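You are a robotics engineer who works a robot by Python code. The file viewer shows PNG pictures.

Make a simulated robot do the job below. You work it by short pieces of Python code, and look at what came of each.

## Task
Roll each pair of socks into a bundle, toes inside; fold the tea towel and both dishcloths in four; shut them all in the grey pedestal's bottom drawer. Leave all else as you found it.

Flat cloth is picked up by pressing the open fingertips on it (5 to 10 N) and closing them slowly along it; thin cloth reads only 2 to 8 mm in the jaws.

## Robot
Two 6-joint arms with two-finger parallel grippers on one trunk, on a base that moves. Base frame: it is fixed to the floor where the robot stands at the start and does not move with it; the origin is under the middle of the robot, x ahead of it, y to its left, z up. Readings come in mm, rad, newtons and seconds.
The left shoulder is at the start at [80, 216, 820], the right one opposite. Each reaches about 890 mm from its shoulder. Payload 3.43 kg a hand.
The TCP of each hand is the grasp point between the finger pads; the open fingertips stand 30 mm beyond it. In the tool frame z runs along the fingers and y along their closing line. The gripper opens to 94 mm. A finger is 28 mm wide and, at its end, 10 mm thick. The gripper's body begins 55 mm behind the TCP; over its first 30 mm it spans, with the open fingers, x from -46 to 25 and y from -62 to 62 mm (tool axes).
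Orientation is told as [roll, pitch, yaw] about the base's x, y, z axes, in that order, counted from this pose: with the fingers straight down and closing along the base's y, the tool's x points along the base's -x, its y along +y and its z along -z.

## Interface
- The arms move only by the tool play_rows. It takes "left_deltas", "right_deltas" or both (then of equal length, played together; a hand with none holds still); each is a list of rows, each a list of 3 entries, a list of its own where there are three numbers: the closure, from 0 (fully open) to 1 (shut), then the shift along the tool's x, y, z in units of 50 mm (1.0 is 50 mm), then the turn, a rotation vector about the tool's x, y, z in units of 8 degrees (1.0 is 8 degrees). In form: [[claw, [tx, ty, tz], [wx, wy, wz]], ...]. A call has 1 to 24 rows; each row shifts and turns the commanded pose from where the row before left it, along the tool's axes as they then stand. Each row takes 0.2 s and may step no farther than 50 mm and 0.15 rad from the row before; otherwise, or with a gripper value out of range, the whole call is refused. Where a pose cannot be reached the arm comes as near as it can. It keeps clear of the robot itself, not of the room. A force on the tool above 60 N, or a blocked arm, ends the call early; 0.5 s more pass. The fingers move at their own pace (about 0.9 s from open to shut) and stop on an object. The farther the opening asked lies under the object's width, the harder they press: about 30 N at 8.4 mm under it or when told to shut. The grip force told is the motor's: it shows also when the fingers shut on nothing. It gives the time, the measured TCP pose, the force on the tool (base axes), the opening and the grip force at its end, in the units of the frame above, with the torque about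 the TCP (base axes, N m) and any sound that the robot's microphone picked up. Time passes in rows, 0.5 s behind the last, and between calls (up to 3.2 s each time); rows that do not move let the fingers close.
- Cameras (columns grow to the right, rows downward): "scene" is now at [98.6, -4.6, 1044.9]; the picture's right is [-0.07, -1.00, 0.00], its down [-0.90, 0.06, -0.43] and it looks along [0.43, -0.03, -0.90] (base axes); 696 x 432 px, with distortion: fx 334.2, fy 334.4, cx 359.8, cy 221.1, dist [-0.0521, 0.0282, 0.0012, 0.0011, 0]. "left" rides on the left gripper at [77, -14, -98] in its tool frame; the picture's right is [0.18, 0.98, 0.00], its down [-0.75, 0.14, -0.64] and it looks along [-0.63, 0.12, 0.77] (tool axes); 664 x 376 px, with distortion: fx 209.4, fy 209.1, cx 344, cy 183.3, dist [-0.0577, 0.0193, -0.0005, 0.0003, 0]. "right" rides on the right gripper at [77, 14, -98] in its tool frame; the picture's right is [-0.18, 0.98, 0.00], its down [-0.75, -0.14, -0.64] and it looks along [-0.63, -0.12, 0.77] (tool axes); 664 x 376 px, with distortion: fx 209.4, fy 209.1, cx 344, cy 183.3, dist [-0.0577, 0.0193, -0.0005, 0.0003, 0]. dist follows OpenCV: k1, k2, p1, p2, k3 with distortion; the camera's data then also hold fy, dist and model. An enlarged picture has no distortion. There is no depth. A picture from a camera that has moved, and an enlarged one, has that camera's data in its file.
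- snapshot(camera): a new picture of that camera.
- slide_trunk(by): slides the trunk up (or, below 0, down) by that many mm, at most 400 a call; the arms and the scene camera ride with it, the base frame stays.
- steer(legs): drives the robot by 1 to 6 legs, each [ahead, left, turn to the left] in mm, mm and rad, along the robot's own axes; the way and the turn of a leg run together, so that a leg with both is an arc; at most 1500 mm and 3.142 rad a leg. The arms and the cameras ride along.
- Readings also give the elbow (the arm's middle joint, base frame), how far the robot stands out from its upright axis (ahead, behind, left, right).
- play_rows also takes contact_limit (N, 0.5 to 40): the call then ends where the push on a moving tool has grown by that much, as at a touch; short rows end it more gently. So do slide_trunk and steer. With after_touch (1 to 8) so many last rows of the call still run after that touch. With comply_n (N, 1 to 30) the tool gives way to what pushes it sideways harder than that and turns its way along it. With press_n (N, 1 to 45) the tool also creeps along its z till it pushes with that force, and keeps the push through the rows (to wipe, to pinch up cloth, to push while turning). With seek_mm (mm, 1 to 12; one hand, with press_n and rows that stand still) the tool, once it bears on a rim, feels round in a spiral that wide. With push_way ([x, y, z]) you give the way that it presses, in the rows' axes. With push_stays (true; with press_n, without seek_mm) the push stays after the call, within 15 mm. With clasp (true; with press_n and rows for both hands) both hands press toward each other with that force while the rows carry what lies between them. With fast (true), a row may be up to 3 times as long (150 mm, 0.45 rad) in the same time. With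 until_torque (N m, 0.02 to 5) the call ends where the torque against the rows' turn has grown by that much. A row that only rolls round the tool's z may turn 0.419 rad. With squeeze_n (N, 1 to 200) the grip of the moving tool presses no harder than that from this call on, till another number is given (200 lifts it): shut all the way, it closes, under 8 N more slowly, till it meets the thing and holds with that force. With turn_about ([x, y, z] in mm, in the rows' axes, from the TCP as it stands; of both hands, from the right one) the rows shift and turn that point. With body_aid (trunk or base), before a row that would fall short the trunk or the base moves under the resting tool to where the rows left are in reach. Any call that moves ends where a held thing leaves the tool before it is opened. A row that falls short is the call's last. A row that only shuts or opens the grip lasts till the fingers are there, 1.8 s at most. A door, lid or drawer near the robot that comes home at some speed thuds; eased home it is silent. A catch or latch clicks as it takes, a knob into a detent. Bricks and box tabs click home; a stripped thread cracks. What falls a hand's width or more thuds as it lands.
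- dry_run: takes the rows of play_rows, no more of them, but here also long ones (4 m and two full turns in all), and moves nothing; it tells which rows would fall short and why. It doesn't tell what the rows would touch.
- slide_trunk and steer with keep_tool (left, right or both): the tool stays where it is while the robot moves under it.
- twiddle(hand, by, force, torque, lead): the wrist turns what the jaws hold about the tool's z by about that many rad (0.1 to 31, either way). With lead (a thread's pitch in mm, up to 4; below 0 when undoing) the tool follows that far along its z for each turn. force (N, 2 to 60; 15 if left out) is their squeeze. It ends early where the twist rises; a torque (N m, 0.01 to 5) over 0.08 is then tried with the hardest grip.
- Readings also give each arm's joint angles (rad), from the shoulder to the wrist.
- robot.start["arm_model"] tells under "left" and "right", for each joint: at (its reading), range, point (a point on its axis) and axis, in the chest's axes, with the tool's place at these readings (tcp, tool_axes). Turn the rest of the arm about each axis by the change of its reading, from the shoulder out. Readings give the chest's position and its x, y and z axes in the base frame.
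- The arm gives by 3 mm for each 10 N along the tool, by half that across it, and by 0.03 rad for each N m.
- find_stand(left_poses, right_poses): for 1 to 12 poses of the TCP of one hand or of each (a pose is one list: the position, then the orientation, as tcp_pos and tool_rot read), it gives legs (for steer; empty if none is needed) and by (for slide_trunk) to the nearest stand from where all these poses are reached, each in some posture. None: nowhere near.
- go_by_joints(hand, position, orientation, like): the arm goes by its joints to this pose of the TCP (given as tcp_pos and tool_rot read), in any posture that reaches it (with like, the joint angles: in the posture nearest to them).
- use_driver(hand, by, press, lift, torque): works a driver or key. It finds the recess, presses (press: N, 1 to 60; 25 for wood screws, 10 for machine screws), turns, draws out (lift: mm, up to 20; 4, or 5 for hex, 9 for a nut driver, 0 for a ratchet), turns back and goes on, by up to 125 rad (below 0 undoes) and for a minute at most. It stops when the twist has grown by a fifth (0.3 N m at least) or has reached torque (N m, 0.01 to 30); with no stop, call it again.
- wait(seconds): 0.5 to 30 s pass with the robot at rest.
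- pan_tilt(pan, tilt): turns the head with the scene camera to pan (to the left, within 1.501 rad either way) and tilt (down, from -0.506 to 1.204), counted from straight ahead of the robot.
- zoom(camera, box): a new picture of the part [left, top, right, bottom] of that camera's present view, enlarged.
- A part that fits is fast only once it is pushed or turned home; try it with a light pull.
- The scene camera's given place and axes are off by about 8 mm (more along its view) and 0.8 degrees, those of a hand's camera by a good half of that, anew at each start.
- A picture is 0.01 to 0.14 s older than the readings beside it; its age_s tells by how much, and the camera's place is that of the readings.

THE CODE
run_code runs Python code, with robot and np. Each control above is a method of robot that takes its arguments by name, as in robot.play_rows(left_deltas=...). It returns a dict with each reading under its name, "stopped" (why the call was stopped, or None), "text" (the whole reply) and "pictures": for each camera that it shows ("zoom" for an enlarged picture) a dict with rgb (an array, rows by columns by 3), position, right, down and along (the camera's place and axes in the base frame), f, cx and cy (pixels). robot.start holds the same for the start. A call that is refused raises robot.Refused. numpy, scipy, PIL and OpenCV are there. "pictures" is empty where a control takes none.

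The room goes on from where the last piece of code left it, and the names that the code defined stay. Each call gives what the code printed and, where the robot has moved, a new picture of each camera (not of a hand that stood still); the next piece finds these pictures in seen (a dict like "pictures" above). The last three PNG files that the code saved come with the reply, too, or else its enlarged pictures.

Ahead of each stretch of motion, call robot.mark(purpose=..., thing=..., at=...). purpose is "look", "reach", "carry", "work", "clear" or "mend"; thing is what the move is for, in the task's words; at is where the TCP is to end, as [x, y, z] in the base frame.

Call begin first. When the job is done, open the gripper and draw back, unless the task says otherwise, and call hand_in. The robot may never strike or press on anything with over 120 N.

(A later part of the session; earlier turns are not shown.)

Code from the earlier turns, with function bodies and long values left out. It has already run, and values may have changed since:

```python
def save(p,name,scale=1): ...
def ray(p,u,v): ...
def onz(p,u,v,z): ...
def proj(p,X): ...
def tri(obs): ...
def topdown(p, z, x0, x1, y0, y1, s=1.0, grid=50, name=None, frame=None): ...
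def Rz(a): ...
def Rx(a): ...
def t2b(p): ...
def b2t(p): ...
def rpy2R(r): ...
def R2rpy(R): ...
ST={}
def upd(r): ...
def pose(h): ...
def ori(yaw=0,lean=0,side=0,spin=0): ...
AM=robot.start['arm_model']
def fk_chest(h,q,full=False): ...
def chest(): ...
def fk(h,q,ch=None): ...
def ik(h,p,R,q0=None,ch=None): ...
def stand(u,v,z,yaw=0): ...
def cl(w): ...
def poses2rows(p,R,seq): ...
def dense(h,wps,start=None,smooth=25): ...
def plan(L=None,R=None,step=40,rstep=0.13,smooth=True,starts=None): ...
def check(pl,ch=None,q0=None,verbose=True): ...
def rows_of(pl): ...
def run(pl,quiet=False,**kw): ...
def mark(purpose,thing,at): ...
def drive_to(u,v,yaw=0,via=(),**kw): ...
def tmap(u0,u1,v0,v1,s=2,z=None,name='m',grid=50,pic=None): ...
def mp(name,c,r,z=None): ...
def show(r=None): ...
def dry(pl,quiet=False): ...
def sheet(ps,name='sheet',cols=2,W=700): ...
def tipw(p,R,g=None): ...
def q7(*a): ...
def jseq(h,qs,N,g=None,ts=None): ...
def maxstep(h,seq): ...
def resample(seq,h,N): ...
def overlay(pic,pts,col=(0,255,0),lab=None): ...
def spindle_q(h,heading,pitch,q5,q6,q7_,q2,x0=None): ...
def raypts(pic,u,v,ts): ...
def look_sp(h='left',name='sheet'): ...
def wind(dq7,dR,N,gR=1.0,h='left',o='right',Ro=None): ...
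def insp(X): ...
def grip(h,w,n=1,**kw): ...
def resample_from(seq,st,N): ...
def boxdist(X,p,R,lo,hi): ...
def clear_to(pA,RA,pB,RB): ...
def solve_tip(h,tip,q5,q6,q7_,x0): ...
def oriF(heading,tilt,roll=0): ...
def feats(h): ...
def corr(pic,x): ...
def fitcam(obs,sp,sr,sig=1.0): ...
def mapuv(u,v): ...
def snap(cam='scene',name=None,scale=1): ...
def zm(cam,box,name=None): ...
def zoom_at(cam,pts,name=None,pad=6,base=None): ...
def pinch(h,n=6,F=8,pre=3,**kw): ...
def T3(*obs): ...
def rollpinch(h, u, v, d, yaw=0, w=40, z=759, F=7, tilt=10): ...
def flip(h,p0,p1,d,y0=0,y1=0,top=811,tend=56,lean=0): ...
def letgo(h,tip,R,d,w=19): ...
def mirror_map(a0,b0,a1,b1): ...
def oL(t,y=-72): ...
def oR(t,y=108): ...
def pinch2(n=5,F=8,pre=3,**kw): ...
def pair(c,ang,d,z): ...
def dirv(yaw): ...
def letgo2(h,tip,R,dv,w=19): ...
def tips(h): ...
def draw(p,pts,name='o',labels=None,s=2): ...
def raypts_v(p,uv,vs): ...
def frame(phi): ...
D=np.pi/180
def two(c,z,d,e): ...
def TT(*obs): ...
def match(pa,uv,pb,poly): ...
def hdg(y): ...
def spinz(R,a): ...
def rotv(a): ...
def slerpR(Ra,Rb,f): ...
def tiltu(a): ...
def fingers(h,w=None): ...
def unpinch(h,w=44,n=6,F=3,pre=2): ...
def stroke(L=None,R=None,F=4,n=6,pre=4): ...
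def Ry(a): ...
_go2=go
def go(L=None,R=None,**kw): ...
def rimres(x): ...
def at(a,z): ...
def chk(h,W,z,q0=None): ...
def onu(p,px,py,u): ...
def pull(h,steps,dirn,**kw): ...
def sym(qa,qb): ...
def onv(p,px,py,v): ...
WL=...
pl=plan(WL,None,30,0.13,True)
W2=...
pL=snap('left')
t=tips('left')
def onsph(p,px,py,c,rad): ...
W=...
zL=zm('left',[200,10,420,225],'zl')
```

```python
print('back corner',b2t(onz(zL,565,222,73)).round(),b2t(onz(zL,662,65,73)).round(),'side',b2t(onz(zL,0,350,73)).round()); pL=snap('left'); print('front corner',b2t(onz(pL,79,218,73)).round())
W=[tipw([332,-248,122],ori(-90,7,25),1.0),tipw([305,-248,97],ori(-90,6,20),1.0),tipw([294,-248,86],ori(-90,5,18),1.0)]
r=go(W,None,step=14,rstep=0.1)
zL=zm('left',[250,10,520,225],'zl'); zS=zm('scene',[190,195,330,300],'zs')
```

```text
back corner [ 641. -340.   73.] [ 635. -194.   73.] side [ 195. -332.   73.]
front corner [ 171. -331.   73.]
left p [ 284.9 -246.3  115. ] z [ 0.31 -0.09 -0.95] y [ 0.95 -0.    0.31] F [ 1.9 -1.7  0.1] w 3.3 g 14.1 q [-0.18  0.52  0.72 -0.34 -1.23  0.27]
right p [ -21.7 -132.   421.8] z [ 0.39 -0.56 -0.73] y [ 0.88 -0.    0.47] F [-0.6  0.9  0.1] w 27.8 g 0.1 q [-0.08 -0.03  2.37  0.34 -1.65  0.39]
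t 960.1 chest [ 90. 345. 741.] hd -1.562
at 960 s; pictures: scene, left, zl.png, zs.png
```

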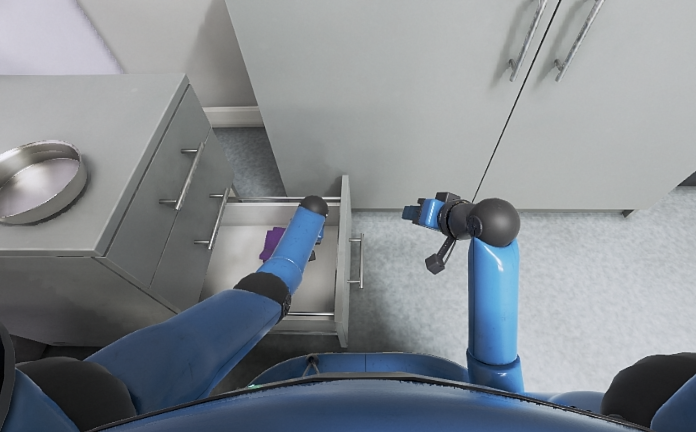

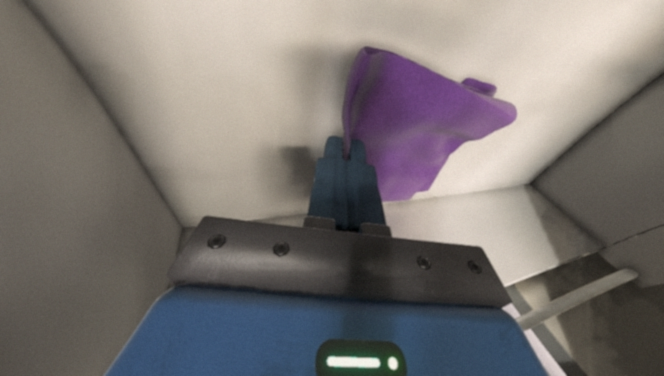

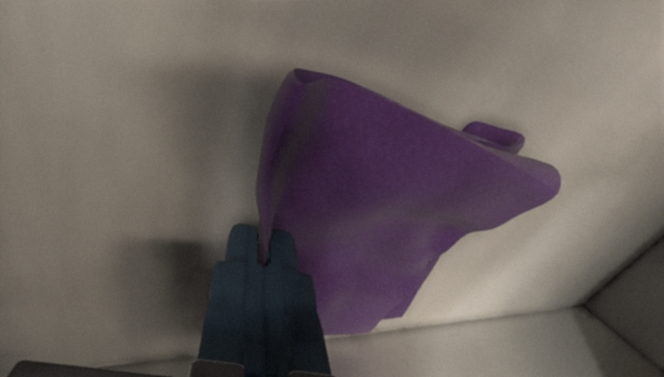

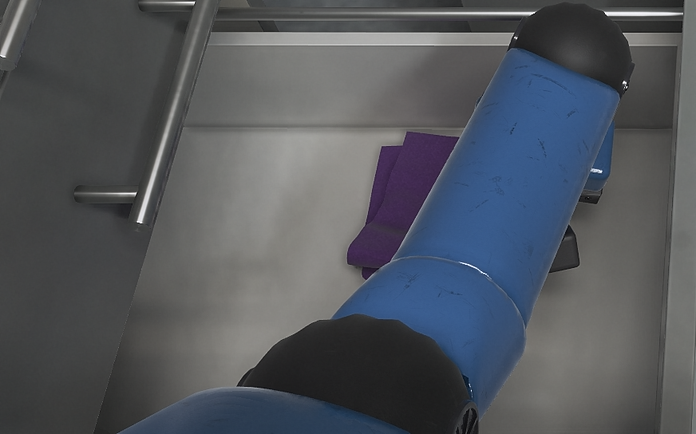

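```python
W=[tipw([330,-248,85],ori(-90,6,27),1.0),tipw([365,-248,85],ori(-90,7,33),1.0),tipw([398,-248,85],ori(-90,8,37),1.0)]
r=go(W,None,step=14,rstep=0.1,quiet=True)
tL=tips('left'); Rr=pose('left')[1]; zz=Rr[:,2]
mark('clear','purple dishcloth',[290,-170,440])
W=[tipw(tL+[0,0,2],Rr,cl(12)),tipw(tL+[0,0,4],Rr,cl(20)),tipw(tL+[-3,0,5],Rr,cl(22)),tipw(tL-12*zz+[-8,0,3],Rr,cl(22)),tipw(tL-35*zz+[-16,0,3],ori(-90,8,33),cl(22))]
r=go(W,None,step=14,smooth=False,quiet=True)
r=go([tipw([335,-235,170],ori(-90,10,22),cl(24))],None,step=26,quiet=True)
zL=zm('left',[300,20,560,215],'zl'); pS=snap('scene'); zS=zm('scene',[190,195,330,300],'zs')
```

```text
at 965 s; pictures: scene, left, zl.png, zs.png
```

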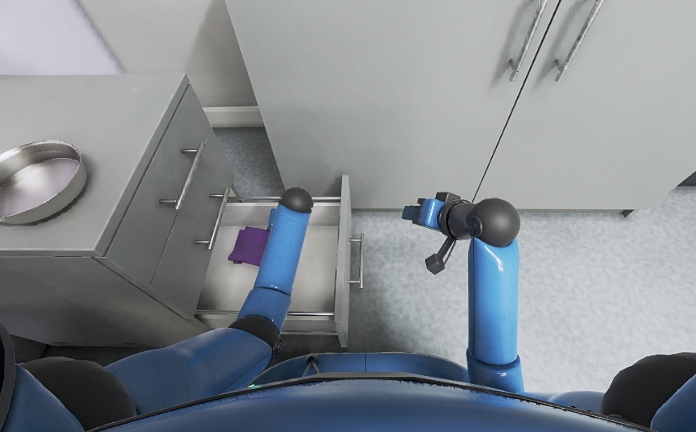

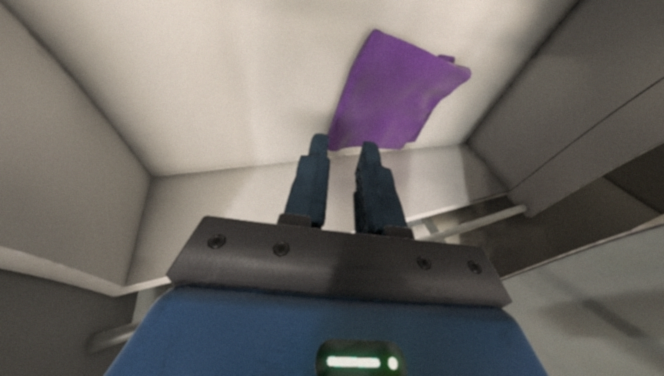

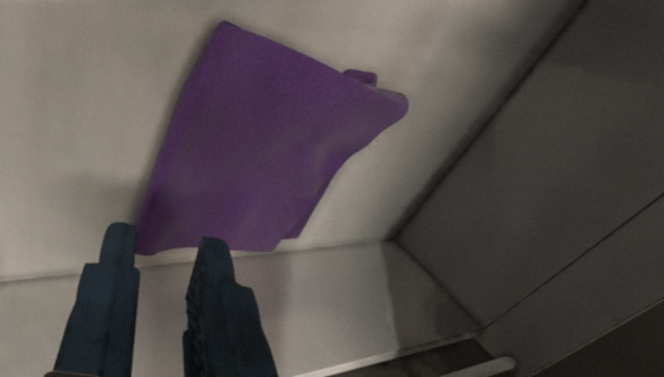

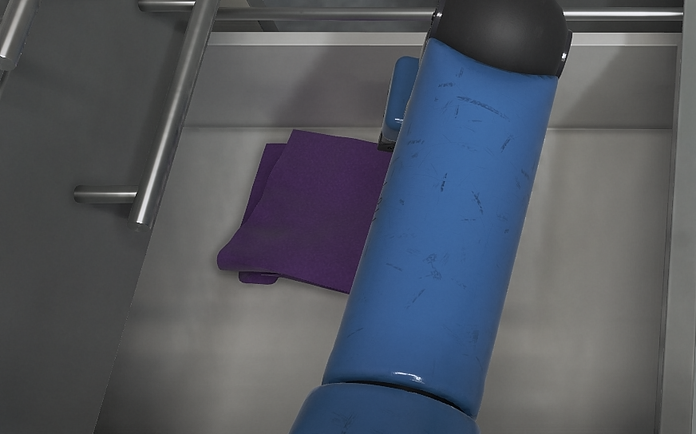

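```python
r=go([tipw([305,-180,240],ori(-90,16,10),cl(30)),tipw([290,-130,285],ori(-90,22,0),cl(30))],[tipw([-50,-130,350],ori(-90,30,16),cl(40)),tipw([-90,-100,290],ori(-90,26,0),cl(50))],step=30,quiet=True)
mark('reach','beige dishcloth, folded',[590,1000,860])
r=upd(robot.slide_trunk(by=400)); r=upd(robot.slide_trunk(by=230)); print(r['stopped'],tips('left'),tips('right'),chest()[0])
drive_to(195,550,0,via=[(130,450,-30)])
print(ST['stopped'],tips('left'),tips('right'))
```

```text
None [ 289.618 -130.363  914.562] [ -90.391 -100.78   919.239] [  90.182  344.216 1370.9  ]
left p [662.1 752.9 942.8] z [ 0.37 -0.01 -0.93] y [ 0.01  1.   -0.  ] F [0.3 0.7 1.6] w 30.3 g 0.1 q [-0.06 -0.06  2.15 -0.02 -1.71  0.04]
right p [628.7 372.7 947.5] z [ 0.44 -0.01 -0.9 ] y [ 0.01  1.   -0.  ] F [-0.9 -0.7 -1.1] w 49.8 g 0.1 q [-0.12 -0.19  2.27 -0.06 -1.63  0.12]
t 979.9 chest [ 198.  557. 1371.] hd 0.0
None [673.276 752.724 914.963] [641.832 372.497 920.539]
at 980 s; pictures: scene, right, left
```

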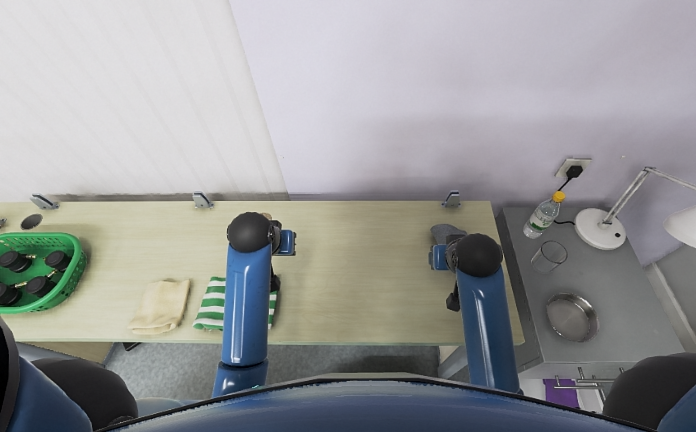

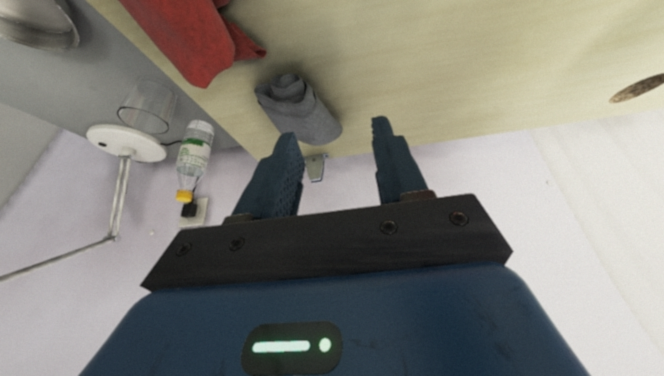

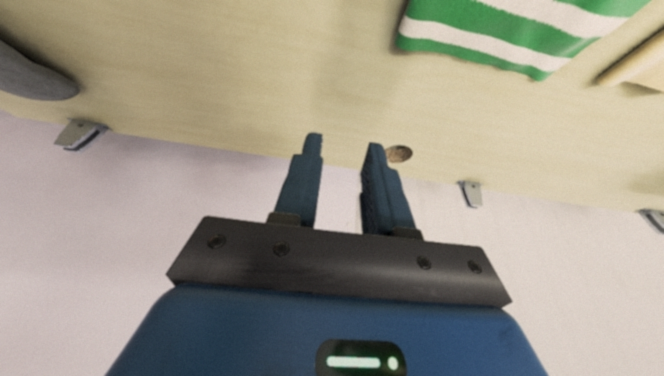

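```python
WL=[tipw([630,900,870],ori(0,12,18),cl(30)),tipw([590,1000,810],ori(0,2,36),cl(30)),tipw([588,1020,784],ori(0,0,38),cl(30))]
WR=[tipw([630,330,895],ori(0,16,0),cl(54)),tipw([618,295,865],ori(0,6,-6),cl(54)),tipw([612,280,840],ori(0,0,-10),cl(54))]
r=go(WL,WR,step=30,rstep=0.12)
pS=snap('scene'); zS=zoom_at('scene',[[500,1000,750],[690,1200,750],[500,1200,750],[690,1000,750]],'zs',pad=4,base=pS)
zL=zm('left',[300,30,480,200],'zl'); zR=zm('right',[200,10,440,200],'zr')
```

```text
left p [588.1 999.4 808.9] z [ 0.    0.62 -0.79] y [0.   0.79 0.62] F [-0.3  0.4 -0.9] w 30.3 g 0.1 q [ 0.32 -0.07  1.64 -0.64 -1.38 -0.26]
right p [610.5 282.7 869.4] z [ 0.   -0.17 -0.98] y [-0.    0.98 -0.17] F [-0.8  0.  -0.1] w 53.9 g 0.0 q [ 0.06 -0.05  1.94 -0.18 -1.87 -0.12]
t 982.5 chest [ 197.  553. 1371.] hd 0.0
at 983 s; pictures: scene, right, left, zs.png, zl.png, zr.png
```

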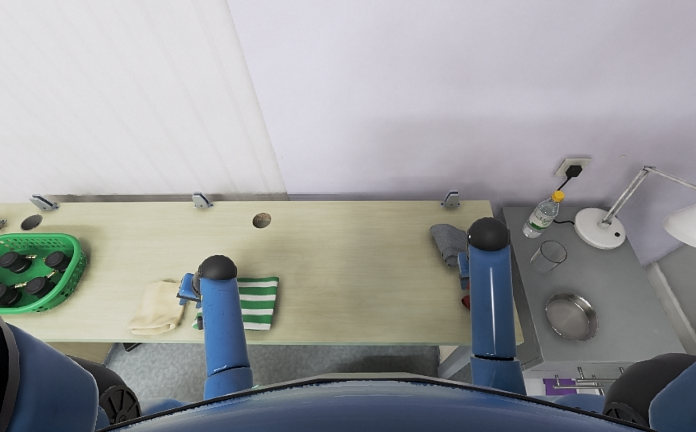

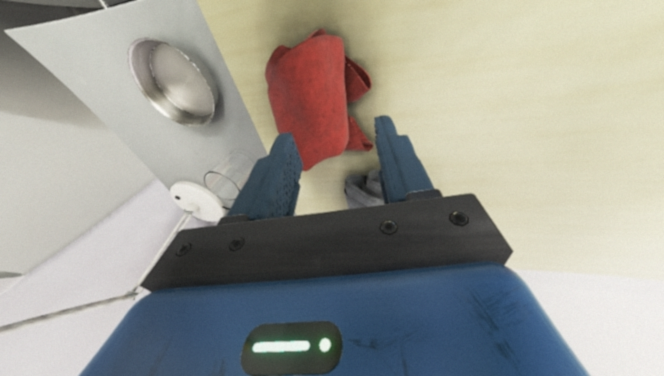

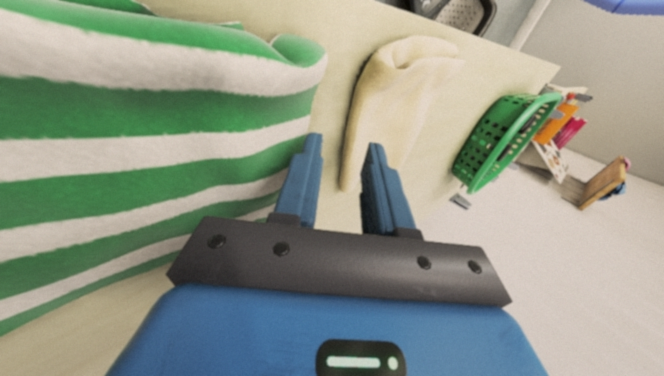

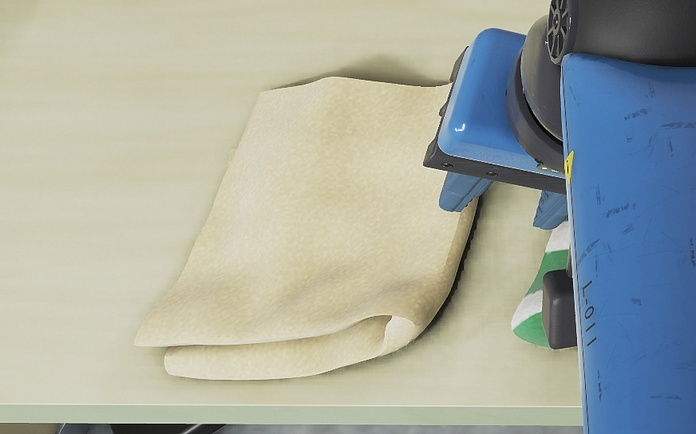

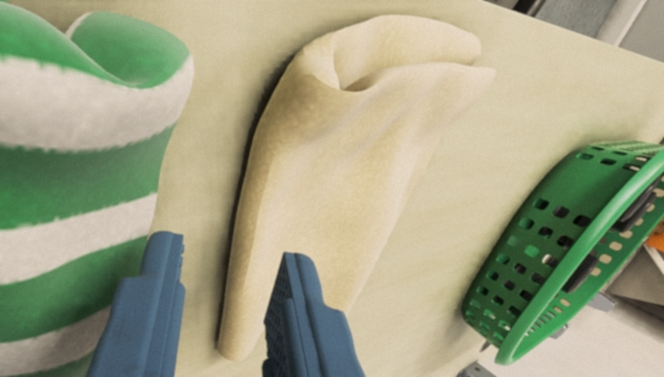

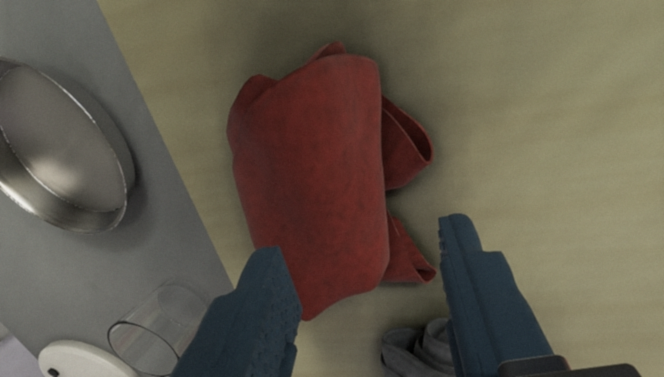

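```python
import inspect
for h in ('left','right'):
    print(h, tips(h), pose(h))
print(chest())
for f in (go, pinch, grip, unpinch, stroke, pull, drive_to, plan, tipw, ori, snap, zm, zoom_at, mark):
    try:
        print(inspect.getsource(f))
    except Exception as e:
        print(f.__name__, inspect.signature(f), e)
pS=snap('scene','s.png',2)
pL=snap('left','l.png',2)
pR=snap('right','r.png',2)
```

```text
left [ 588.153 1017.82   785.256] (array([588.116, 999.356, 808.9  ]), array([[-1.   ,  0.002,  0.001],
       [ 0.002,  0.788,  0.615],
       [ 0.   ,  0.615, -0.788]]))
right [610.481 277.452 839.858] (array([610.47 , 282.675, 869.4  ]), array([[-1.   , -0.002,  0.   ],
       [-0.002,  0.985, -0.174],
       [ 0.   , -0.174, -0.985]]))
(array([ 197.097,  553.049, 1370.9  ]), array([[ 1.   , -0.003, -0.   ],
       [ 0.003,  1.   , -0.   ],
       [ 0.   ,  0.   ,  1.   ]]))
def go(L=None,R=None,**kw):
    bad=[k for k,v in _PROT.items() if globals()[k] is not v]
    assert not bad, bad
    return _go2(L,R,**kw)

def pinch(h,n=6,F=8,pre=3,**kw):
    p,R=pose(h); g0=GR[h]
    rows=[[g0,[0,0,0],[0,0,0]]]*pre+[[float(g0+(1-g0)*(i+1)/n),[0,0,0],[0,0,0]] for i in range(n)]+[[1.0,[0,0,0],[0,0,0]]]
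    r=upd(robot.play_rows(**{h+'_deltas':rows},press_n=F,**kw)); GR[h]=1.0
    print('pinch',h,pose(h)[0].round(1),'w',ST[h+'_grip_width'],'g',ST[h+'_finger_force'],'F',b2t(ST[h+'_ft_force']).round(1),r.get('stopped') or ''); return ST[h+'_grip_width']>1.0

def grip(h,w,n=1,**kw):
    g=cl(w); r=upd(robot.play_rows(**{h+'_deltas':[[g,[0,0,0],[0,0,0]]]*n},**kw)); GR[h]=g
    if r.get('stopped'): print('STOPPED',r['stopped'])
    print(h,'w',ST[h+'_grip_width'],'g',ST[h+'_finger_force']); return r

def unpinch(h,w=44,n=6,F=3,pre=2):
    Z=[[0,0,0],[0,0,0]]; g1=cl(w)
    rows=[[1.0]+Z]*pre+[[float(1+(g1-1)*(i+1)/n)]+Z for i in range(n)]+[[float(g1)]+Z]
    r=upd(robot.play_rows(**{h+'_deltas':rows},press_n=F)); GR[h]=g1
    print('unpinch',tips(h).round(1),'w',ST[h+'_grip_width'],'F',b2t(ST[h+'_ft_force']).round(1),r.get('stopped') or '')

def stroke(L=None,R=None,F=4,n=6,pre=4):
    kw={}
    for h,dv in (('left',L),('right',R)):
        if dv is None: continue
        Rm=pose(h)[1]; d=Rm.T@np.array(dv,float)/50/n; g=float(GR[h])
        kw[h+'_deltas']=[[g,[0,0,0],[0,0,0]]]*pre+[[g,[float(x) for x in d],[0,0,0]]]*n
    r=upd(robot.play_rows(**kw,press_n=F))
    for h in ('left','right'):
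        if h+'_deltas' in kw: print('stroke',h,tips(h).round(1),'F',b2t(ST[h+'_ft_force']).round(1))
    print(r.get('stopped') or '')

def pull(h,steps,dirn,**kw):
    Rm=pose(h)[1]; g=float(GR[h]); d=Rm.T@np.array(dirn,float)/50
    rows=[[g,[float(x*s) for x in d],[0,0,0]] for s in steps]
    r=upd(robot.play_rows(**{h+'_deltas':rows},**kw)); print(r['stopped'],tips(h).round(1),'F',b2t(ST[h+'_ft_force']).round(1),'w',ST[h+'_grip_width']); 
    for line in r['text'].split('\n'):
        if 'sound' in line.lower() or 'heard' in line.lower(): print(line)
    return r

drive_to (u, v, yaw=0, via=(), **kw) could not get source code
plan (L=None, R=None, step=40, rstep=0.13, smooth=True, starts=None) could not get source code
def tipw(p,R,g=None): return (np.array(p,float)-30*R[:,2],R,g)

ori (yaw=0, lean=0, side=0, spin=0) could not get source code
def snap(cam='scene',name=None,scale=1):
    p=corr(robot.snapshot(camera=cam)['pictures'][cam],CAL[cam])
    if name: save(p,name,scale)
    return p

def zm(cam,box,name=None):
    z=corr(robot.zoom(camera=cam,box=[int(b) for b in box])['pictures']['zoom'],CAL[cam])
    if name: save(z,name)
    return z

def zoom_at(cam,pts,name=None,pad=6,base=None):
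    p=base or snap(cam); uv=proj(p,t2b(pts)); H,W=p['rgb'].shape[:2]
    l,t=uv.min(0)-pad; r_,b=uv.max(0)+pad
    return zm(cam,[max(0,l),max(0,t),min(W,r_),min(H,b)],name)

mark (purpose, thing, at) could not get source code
at 983 s; pictures: s.png.png, l.png.png, r.png.png
```

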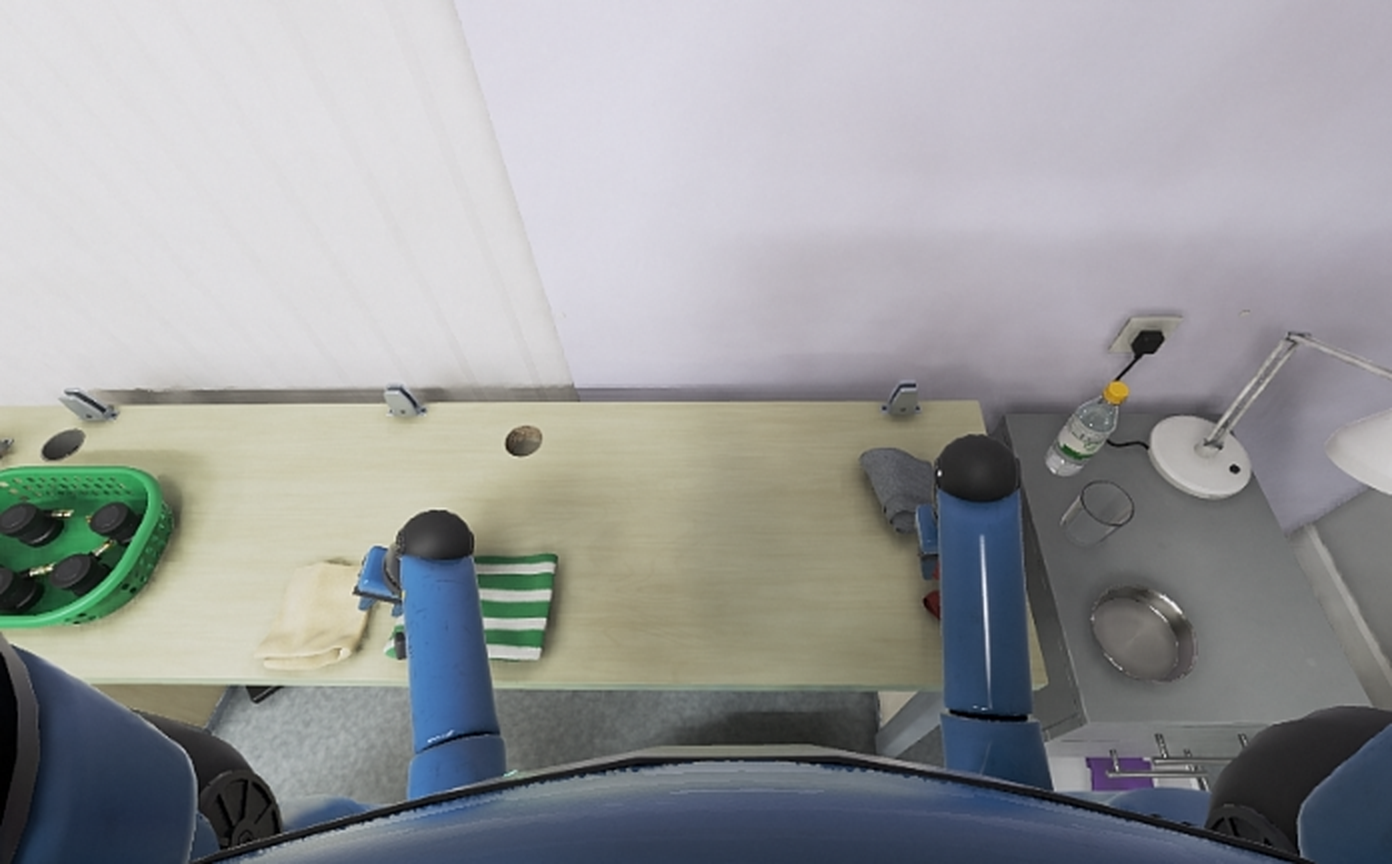

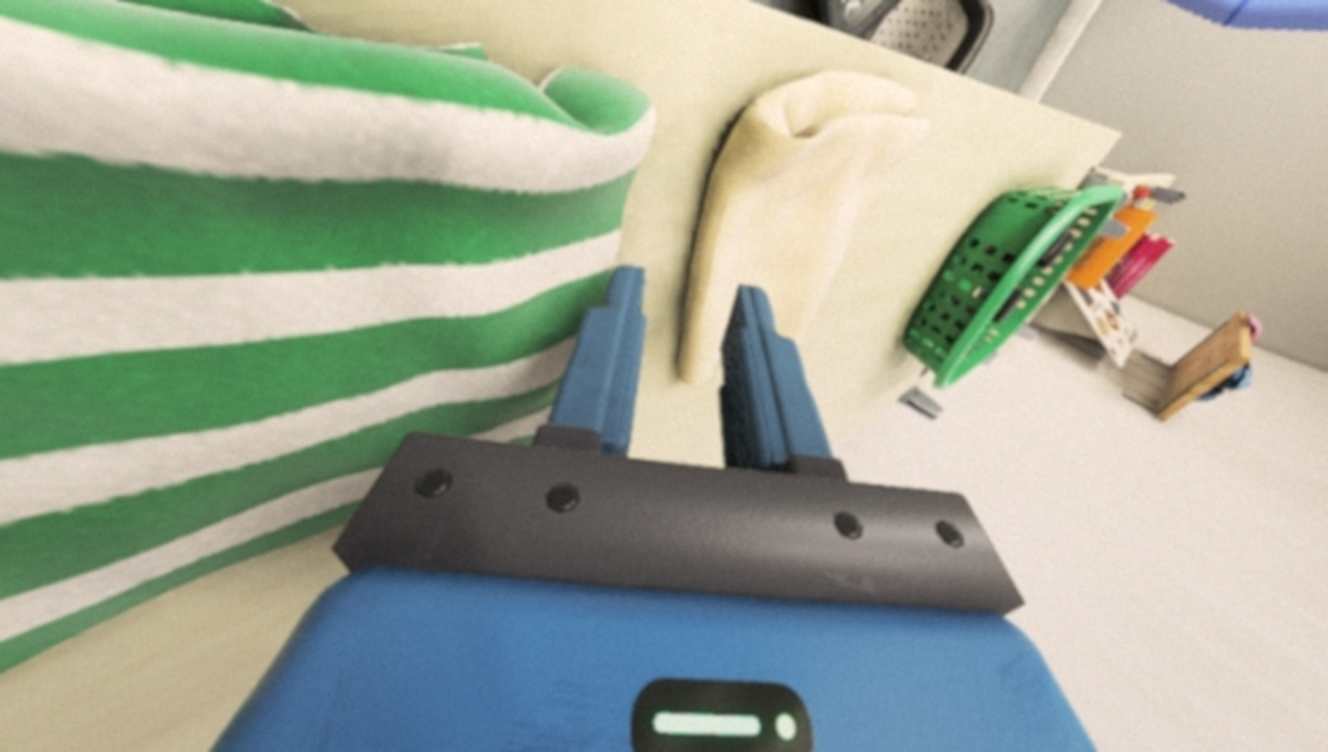

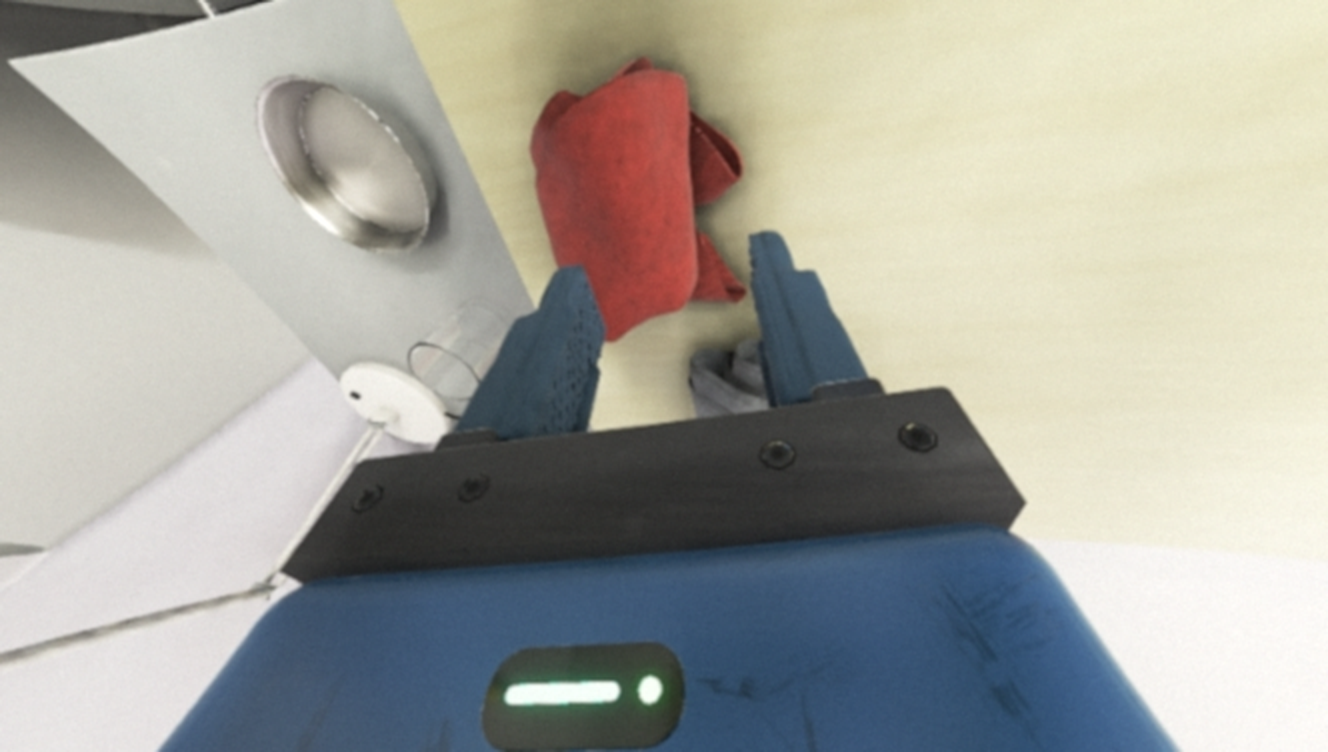

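```python
zL=zm('left',[300,20,500,220],'zL')
zR=zm('right',[250,10,410,190],'zR')
zS=zm('scene',[110,260,220,350],'zS')
import types
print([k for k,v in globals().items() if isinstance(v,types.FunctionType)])
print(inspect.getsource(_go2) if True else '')
```

```text
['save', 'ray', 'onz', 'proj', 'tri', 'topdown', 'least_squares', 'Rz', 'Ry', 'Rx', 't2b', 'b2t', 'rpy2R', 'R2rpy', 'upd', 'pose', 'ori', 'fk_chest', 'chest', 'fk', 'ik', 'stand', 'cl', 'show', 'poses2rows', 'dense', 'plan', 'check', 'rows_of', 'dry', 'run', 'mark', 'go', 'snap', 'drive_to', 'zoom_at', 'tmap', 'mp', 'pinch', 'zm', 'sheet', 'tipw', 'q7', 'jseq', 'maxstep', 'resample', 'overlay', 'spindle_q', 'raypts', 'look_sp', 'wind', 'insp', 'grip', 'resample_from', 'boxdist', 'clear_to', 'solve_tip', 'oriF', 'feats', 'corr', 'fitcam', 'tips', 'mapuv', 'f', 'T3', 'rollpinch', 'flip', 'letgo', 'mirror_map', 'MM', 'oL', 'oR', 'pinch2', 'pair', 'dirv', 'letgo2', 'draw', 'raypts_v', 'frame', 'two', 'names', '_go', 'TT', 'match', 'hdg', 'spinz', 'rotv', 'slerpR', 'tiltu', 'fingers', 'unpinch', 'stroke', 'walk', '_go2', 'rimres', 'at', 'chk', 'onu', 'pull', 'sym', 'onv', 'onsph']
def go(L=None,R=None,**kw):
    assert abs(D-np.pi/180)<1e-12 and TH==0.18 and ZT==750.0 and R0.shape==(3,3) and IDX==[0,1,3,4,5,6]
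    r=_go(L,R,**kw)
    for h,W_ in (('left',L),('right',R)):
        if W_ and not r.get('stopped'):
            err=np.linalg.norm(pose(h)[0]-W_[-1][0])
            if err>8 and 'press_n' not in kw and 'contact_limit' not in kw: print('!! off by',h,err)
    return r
at 983 s; pictures: zL.png, zR.png, zS.png
```

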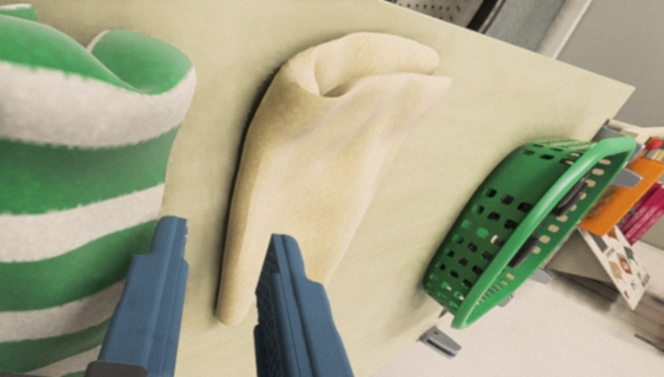

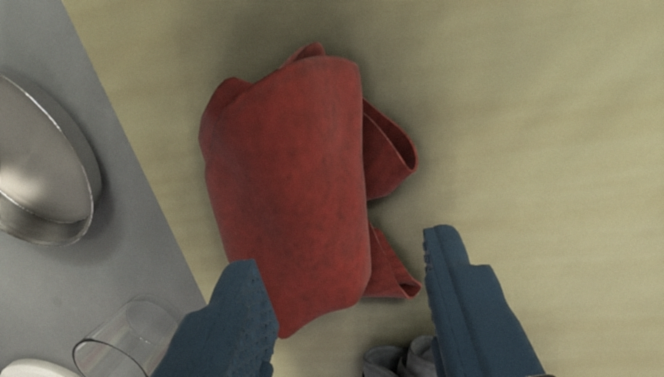

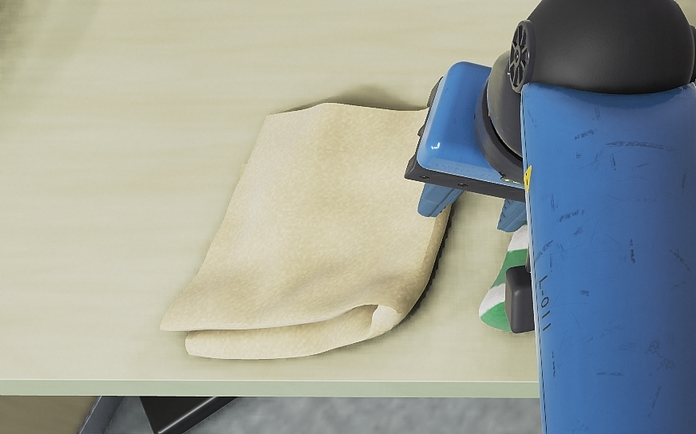

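```python
for nm,(px,py),z in [('near cuff root',(364,98),755),('near cuff tip',(416,158),755),('near cuff end',(368,203),752),('far cuff root',(370,223),752),('far cuff tip',(421,290),755),('far cuff end',(365,298),752),
   ('front near',(360,65),778),('front mid',(364,180),778),('front far',(368,280),778),('back near',(200,130),772),('back mid',(215,220),772),('back far',(283,338),772),('near end',(318,42),765)]:
    print(nm,b2t(onz(zR,px,py,z)).round(0))
z2=zm('right',[320,40,390,165],'z2')
```

```text
near cuff root [573. 277. 755.]
near cuff tip [599. 297. 755.]
near cuff end [618. 270. 752.]
far cuff root [628. 270. 752.]
far cuff tip [669. 292. 755.]
far cuff end [673. 258. 752.]
front near [559. 282. 778.]
front mid [599. 276. 778.]
front far [647. 269. 778.]
back near [570. 207. 772.]
back mid [609. 197. 772.]
back far [685. 208. 772.]
near end [550. 265. 765.]
(u0, u1, v0, v1, s=2, z=None, name='m', grid=50, pic=None)
at 983 s; pictures: z2.png
```

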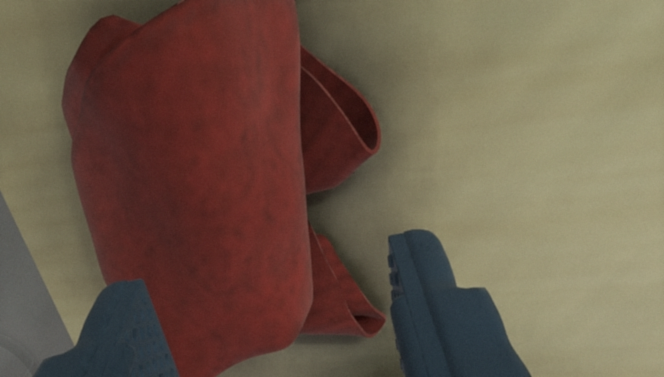

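```python
print(type(AM['right']), AM['right'].keys() if isinstance(AM['right'],dict) else '')
print(AM['right'])
chS=stand(90,345,745,-90); print(chS)
r_=ik('right',*tipw((230,-70,88),ori(-90,0,15))[:2],ch=chS); print(r_)
print(fk_chest('right',np.array(ST['right_joint angles']),full=True))
```

```text
<class 'dict'> dict_keys(['at', 'range', 'point', 'axis', 'slides', 'tcp', 'tool_axes'])
{'at': [-0.22777, -0.14765, 0.0, 2.16072, -0.00035, -2.00992, 0.22759], 'range': [[-1.8675, 1.8675], [-1.15192, 2.16421], [0.0, 0.0], [0.03491, 2.56563], [-2.86234, 2.86234], [-2.00713, 2.00713], [-3.00197, 3.00197]], 'point': [[79.9, -215.6, 102.1], [79.9, -215.6, 0.2], [64.3, -219.2, -107.3], [63.6, -219.4, -363.7], [168.5, -195.1, -353.7], [358.7, -151.0, -261.3], [358.9, -151.0, -331.3]], 'axis': [[0.0001, 0.0, -1.0], [0.2258, -0.9742, 0.0], [0.0, 0.0, 0.0], [0.2258, -0.9742, 0.0], [0.8805, 0.2041, 0.428], [0.2256, -0.9742, 0.0004], [0.0031, 0.0003, -1.0]], 'slides': [False, False, False, False, False, False, False], 'tcp': [359.3, -151.0, -466.3], 'tool_axes': [[-1.0, 0.0001, -0.0031], [0.0001, 1.0, 0.0003], [0.0031, 0.0003, -1.0]]}
(array([ 90., 345., 745.]), array([[ 0.,  1.,  0.],
       [-1.,  0., -0.],
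       [-0.,  0.,  1.]]))
(array([-0.722,  0.295,  0.   ,  1.093,  0.209, -1.22 ,  0.666]), 2.657652875813524e-05)
(array([ 412.486, -271.686, -501.274]), array([[-1.   ,  0.002,  0.   ],
       [ 0.002,  0.985, -0.174],
       [-0.001, -0.174, -0.985]]), [array([  79.9, -215.6,  102.1]), array([  79.9  , -215.597,    0.2  ]), array([  74.784, -215.266, -108.365]), array([  99.776, -216.822, -363.54 ]), array([ 207.662, -223.426, -366.942]), array([ 412.46 , -235.933, -299.415]), array([ 412.46 , -248.137, -368.343])])
at 983 s; pictures: none, as the robot has not moved
```

```python
mark('reach','beige dishcloth and red socks',(585,1055,790))
RL=ori(0,0,38); RR=ori(-6,0,-13)
L=[tipw((586,1042,772),RL,cl(30)),tipw((585,1056,766.5),RL,cl(30)),tipw((585,1072,766),RL,cl(30))]
Rw=[tipw((612,268,803),RR,cl(60)),tipw((612,265,782),RR,cl(60)),tipw((612,263,766),RR,cl(60))]
r=go(L,Rw,step=12)
zL=zm('left',[290,40,450,200],'zL')
zR=zm('right',[240,30,440,220],'zR')
zS=zm('scene',[130,265,220,345],'zS')
```

```text
left p [ 585.  1053.6  789.6] z [ 0.    0.61 -0.79] y [0.   0.79 0.61] F [ 0.7  1.6 -1.4] w 30.3 g 0.0 q [ 0.47 -0.01  1.52 -0.62 -1.23 -0.35]
right p [613.1 270.1 795.4] z [-0.02 -0.22 -0.98] y [ 0.1   0.97 -0.22] F [0.4 2.2 2.6] w 59.8 g 0.1 q [ 0.07 -0.04  1.69 -0.22 -1.66  0.02]
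t 984.4 chest [ 197.  553. 1371.] hd 0.0
at 984 s; pictures: scene, right, left, zL.png, zR.png, zS.png
```

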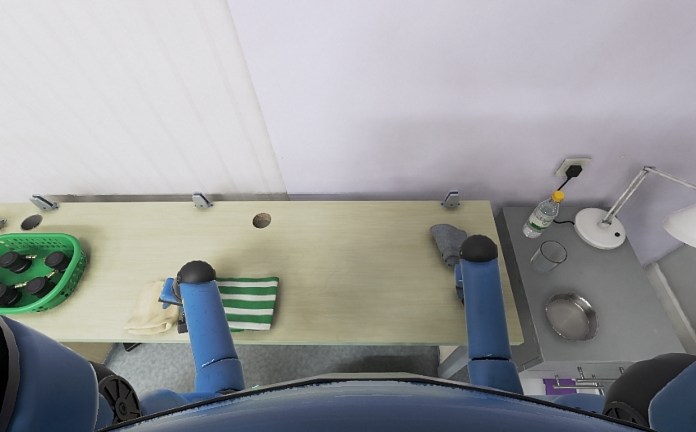

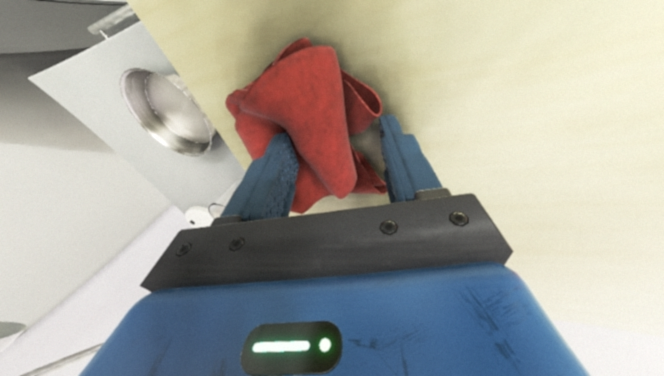

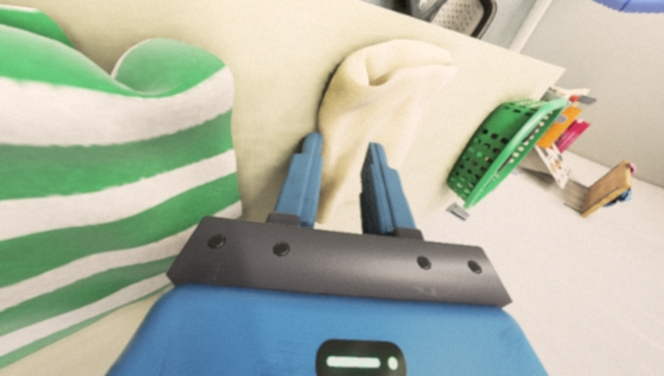

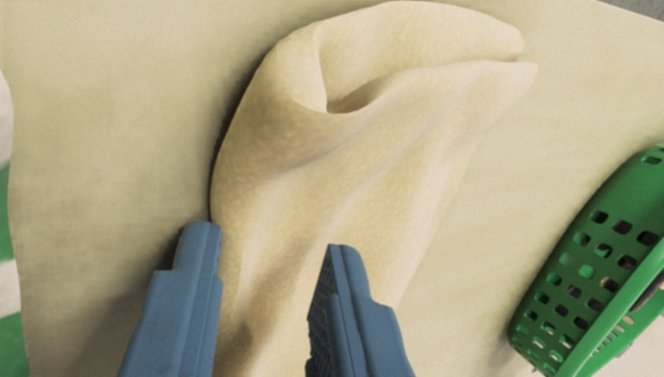

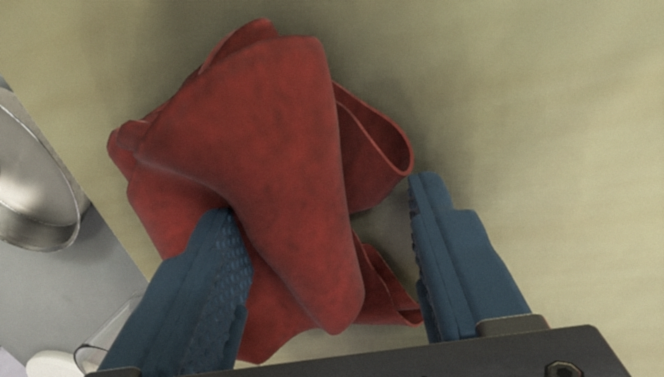

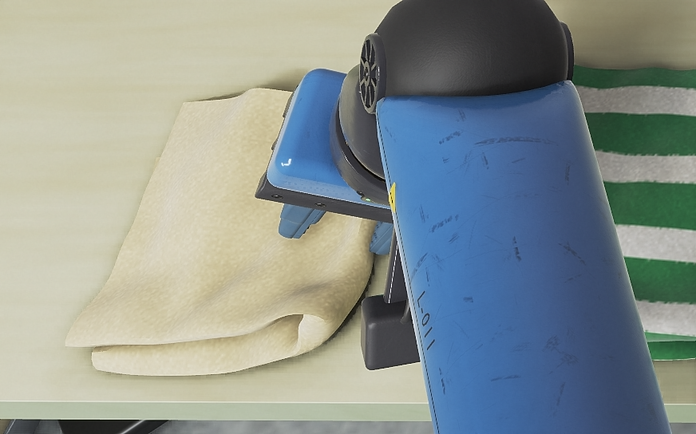

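```python
def about_low(v_in,tilt,w,u=585,dz=0.4):
    t=tilt*D; return tipw((u,v_in+w/2*np.cos(t),750+dz+(w/2+10)*np.sin(t)),ori(0,0,tilt),cl(w))
L=[about_low(1059.5,28,32,dz=0.8),about_low(1058.5,18,33,dz=0.8),about_low(1057.5,8,33,dz=1.0)]
r=go(L,None,step=12)
zL=zm('left',[290,40,450,200],'zL')
```

```text
left p [ 584.3 1069.6  785.4] z [-0.    0.14 -0.99] y [-0.    0.99  0.14] F [ 0.   1.7 -0.7] w 33.3 g 0.0 q [ 0.72  0.15  1.44 -0.11 -1.5  -0.72]
right p [613.4 270.3 795.7] z [-0.02 -0.22 -0.98] y [ 0.1   0.97 -0.22] F [0.5 1.5 2.4] w 59.8 g 0.8 q [ 0.07 -0.04  1.7  -0.22 -1.66  0.02]
t 986.3 chest [ 197.  553. 1371.] hd 0.0
at 987 s; pictures: scene, left, zL.png
```

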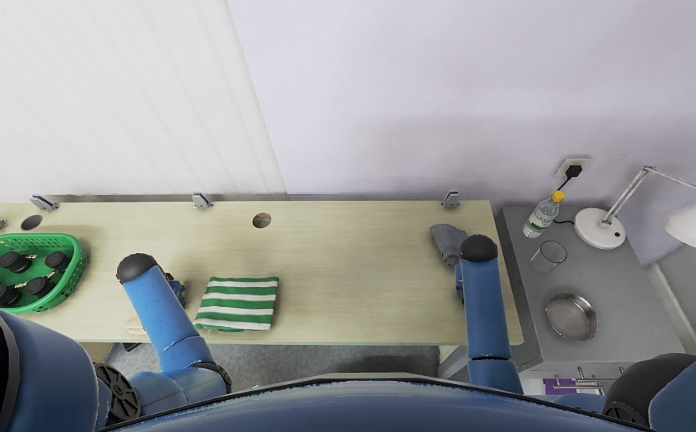

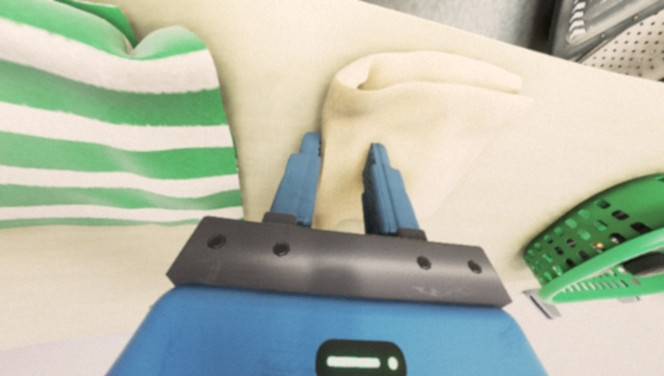

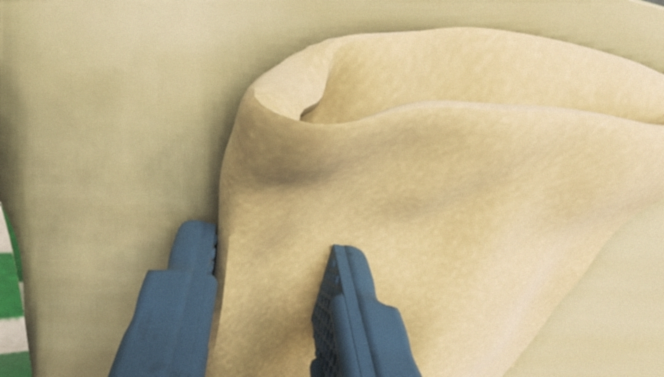

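```python
pinch2(n=6,F=6,pre=4)
print(tips('left'),tips('right'))
zL=zm('left',[270,30,470,200],'zL')
zR=zm('right',[240,30,440,220],'zR')
```

```text
pinch left [ 584.5 1069.8  783.1] w 8.2 g 25.1 F [-1.3 -0.4  6.6]
pinch right [613.5 268.3 794.8] w 10.3 g 28.1 F [-1.  -1.4  5.1]

[ 584.534 1074.389  753.446] [612.926 261.479 765.59 ]
at 992 s; pictures: scene, right, left, zL.png, zR.png
```

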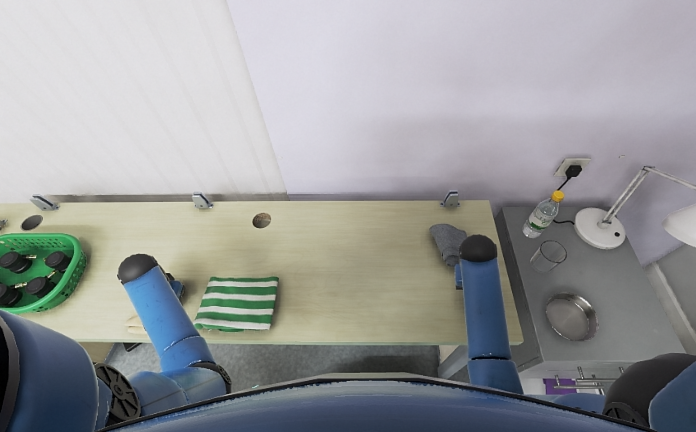

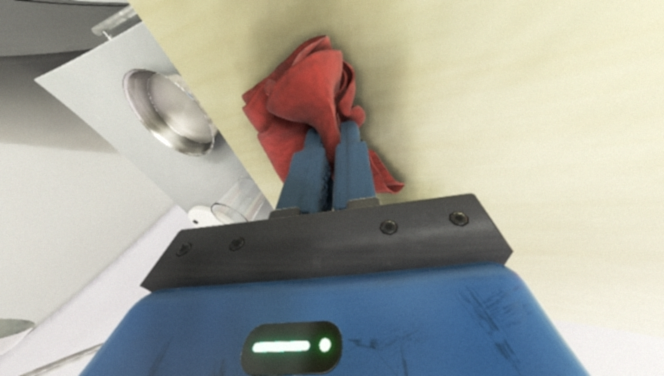

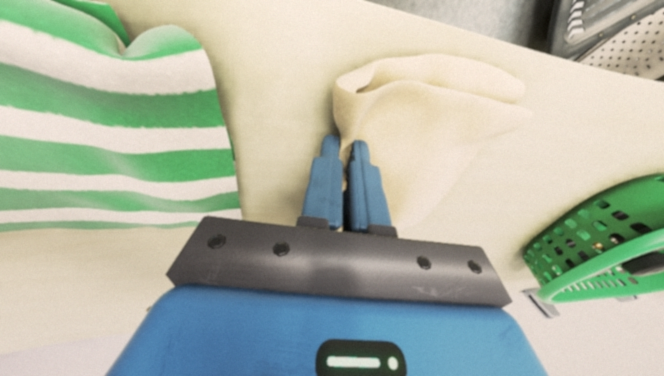

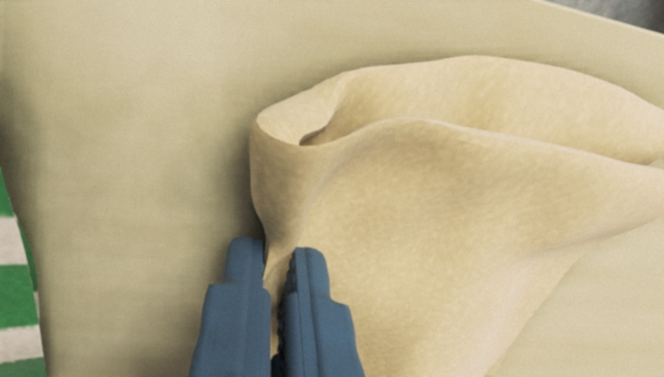

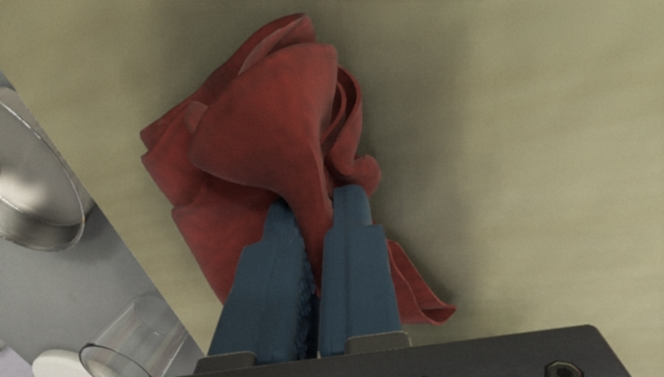

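```python
mark('carry','beige dishcloth and red socks',(585,1110,900))
L=[tipw((585,1078,785),ori(0,0,8)),tipw((585,1092,825),ori(0,0,5)),tipw((585,1105,860),ori(0,0,2))]
Rw=[tipw((612,258,780),ori(-6,0,-12)),tipw((612,252,797),ori(-6,0,-8)),tipw((612,245,812),ori(-6,0,-4))]
r=go(L,Rw,step=16)
zR=zm('right',[240,20,440,200],'zR')
zL=zm('left',[270,20,470,200],'zL')
```

```text
left p [ 585.3 1105.2  886.3] z [ 0.    0.03 -1.  ] y [0.   1.   0.03] F [-0.9  0.1 -0.3] w 3.4 g 10.6 q [ 0.82  0.28  1.58 -0.02 -1.85 -0.83]
right p [611.9 247.5 838.7] z [-0.01 -0.06 -1.  ] y [ 0.1   0.99 -0.06] F [-1.5  0.7 -0.1] w 10.3 g 27.5 q [ 0.23 -0.03  1.83 -0.07 -1.79 -0.13]
t 994.2 chest [ 198.  553. 1371.] hd 0.0
at 995 s; pictures: scene, right, left, zR.png, zL.png
```

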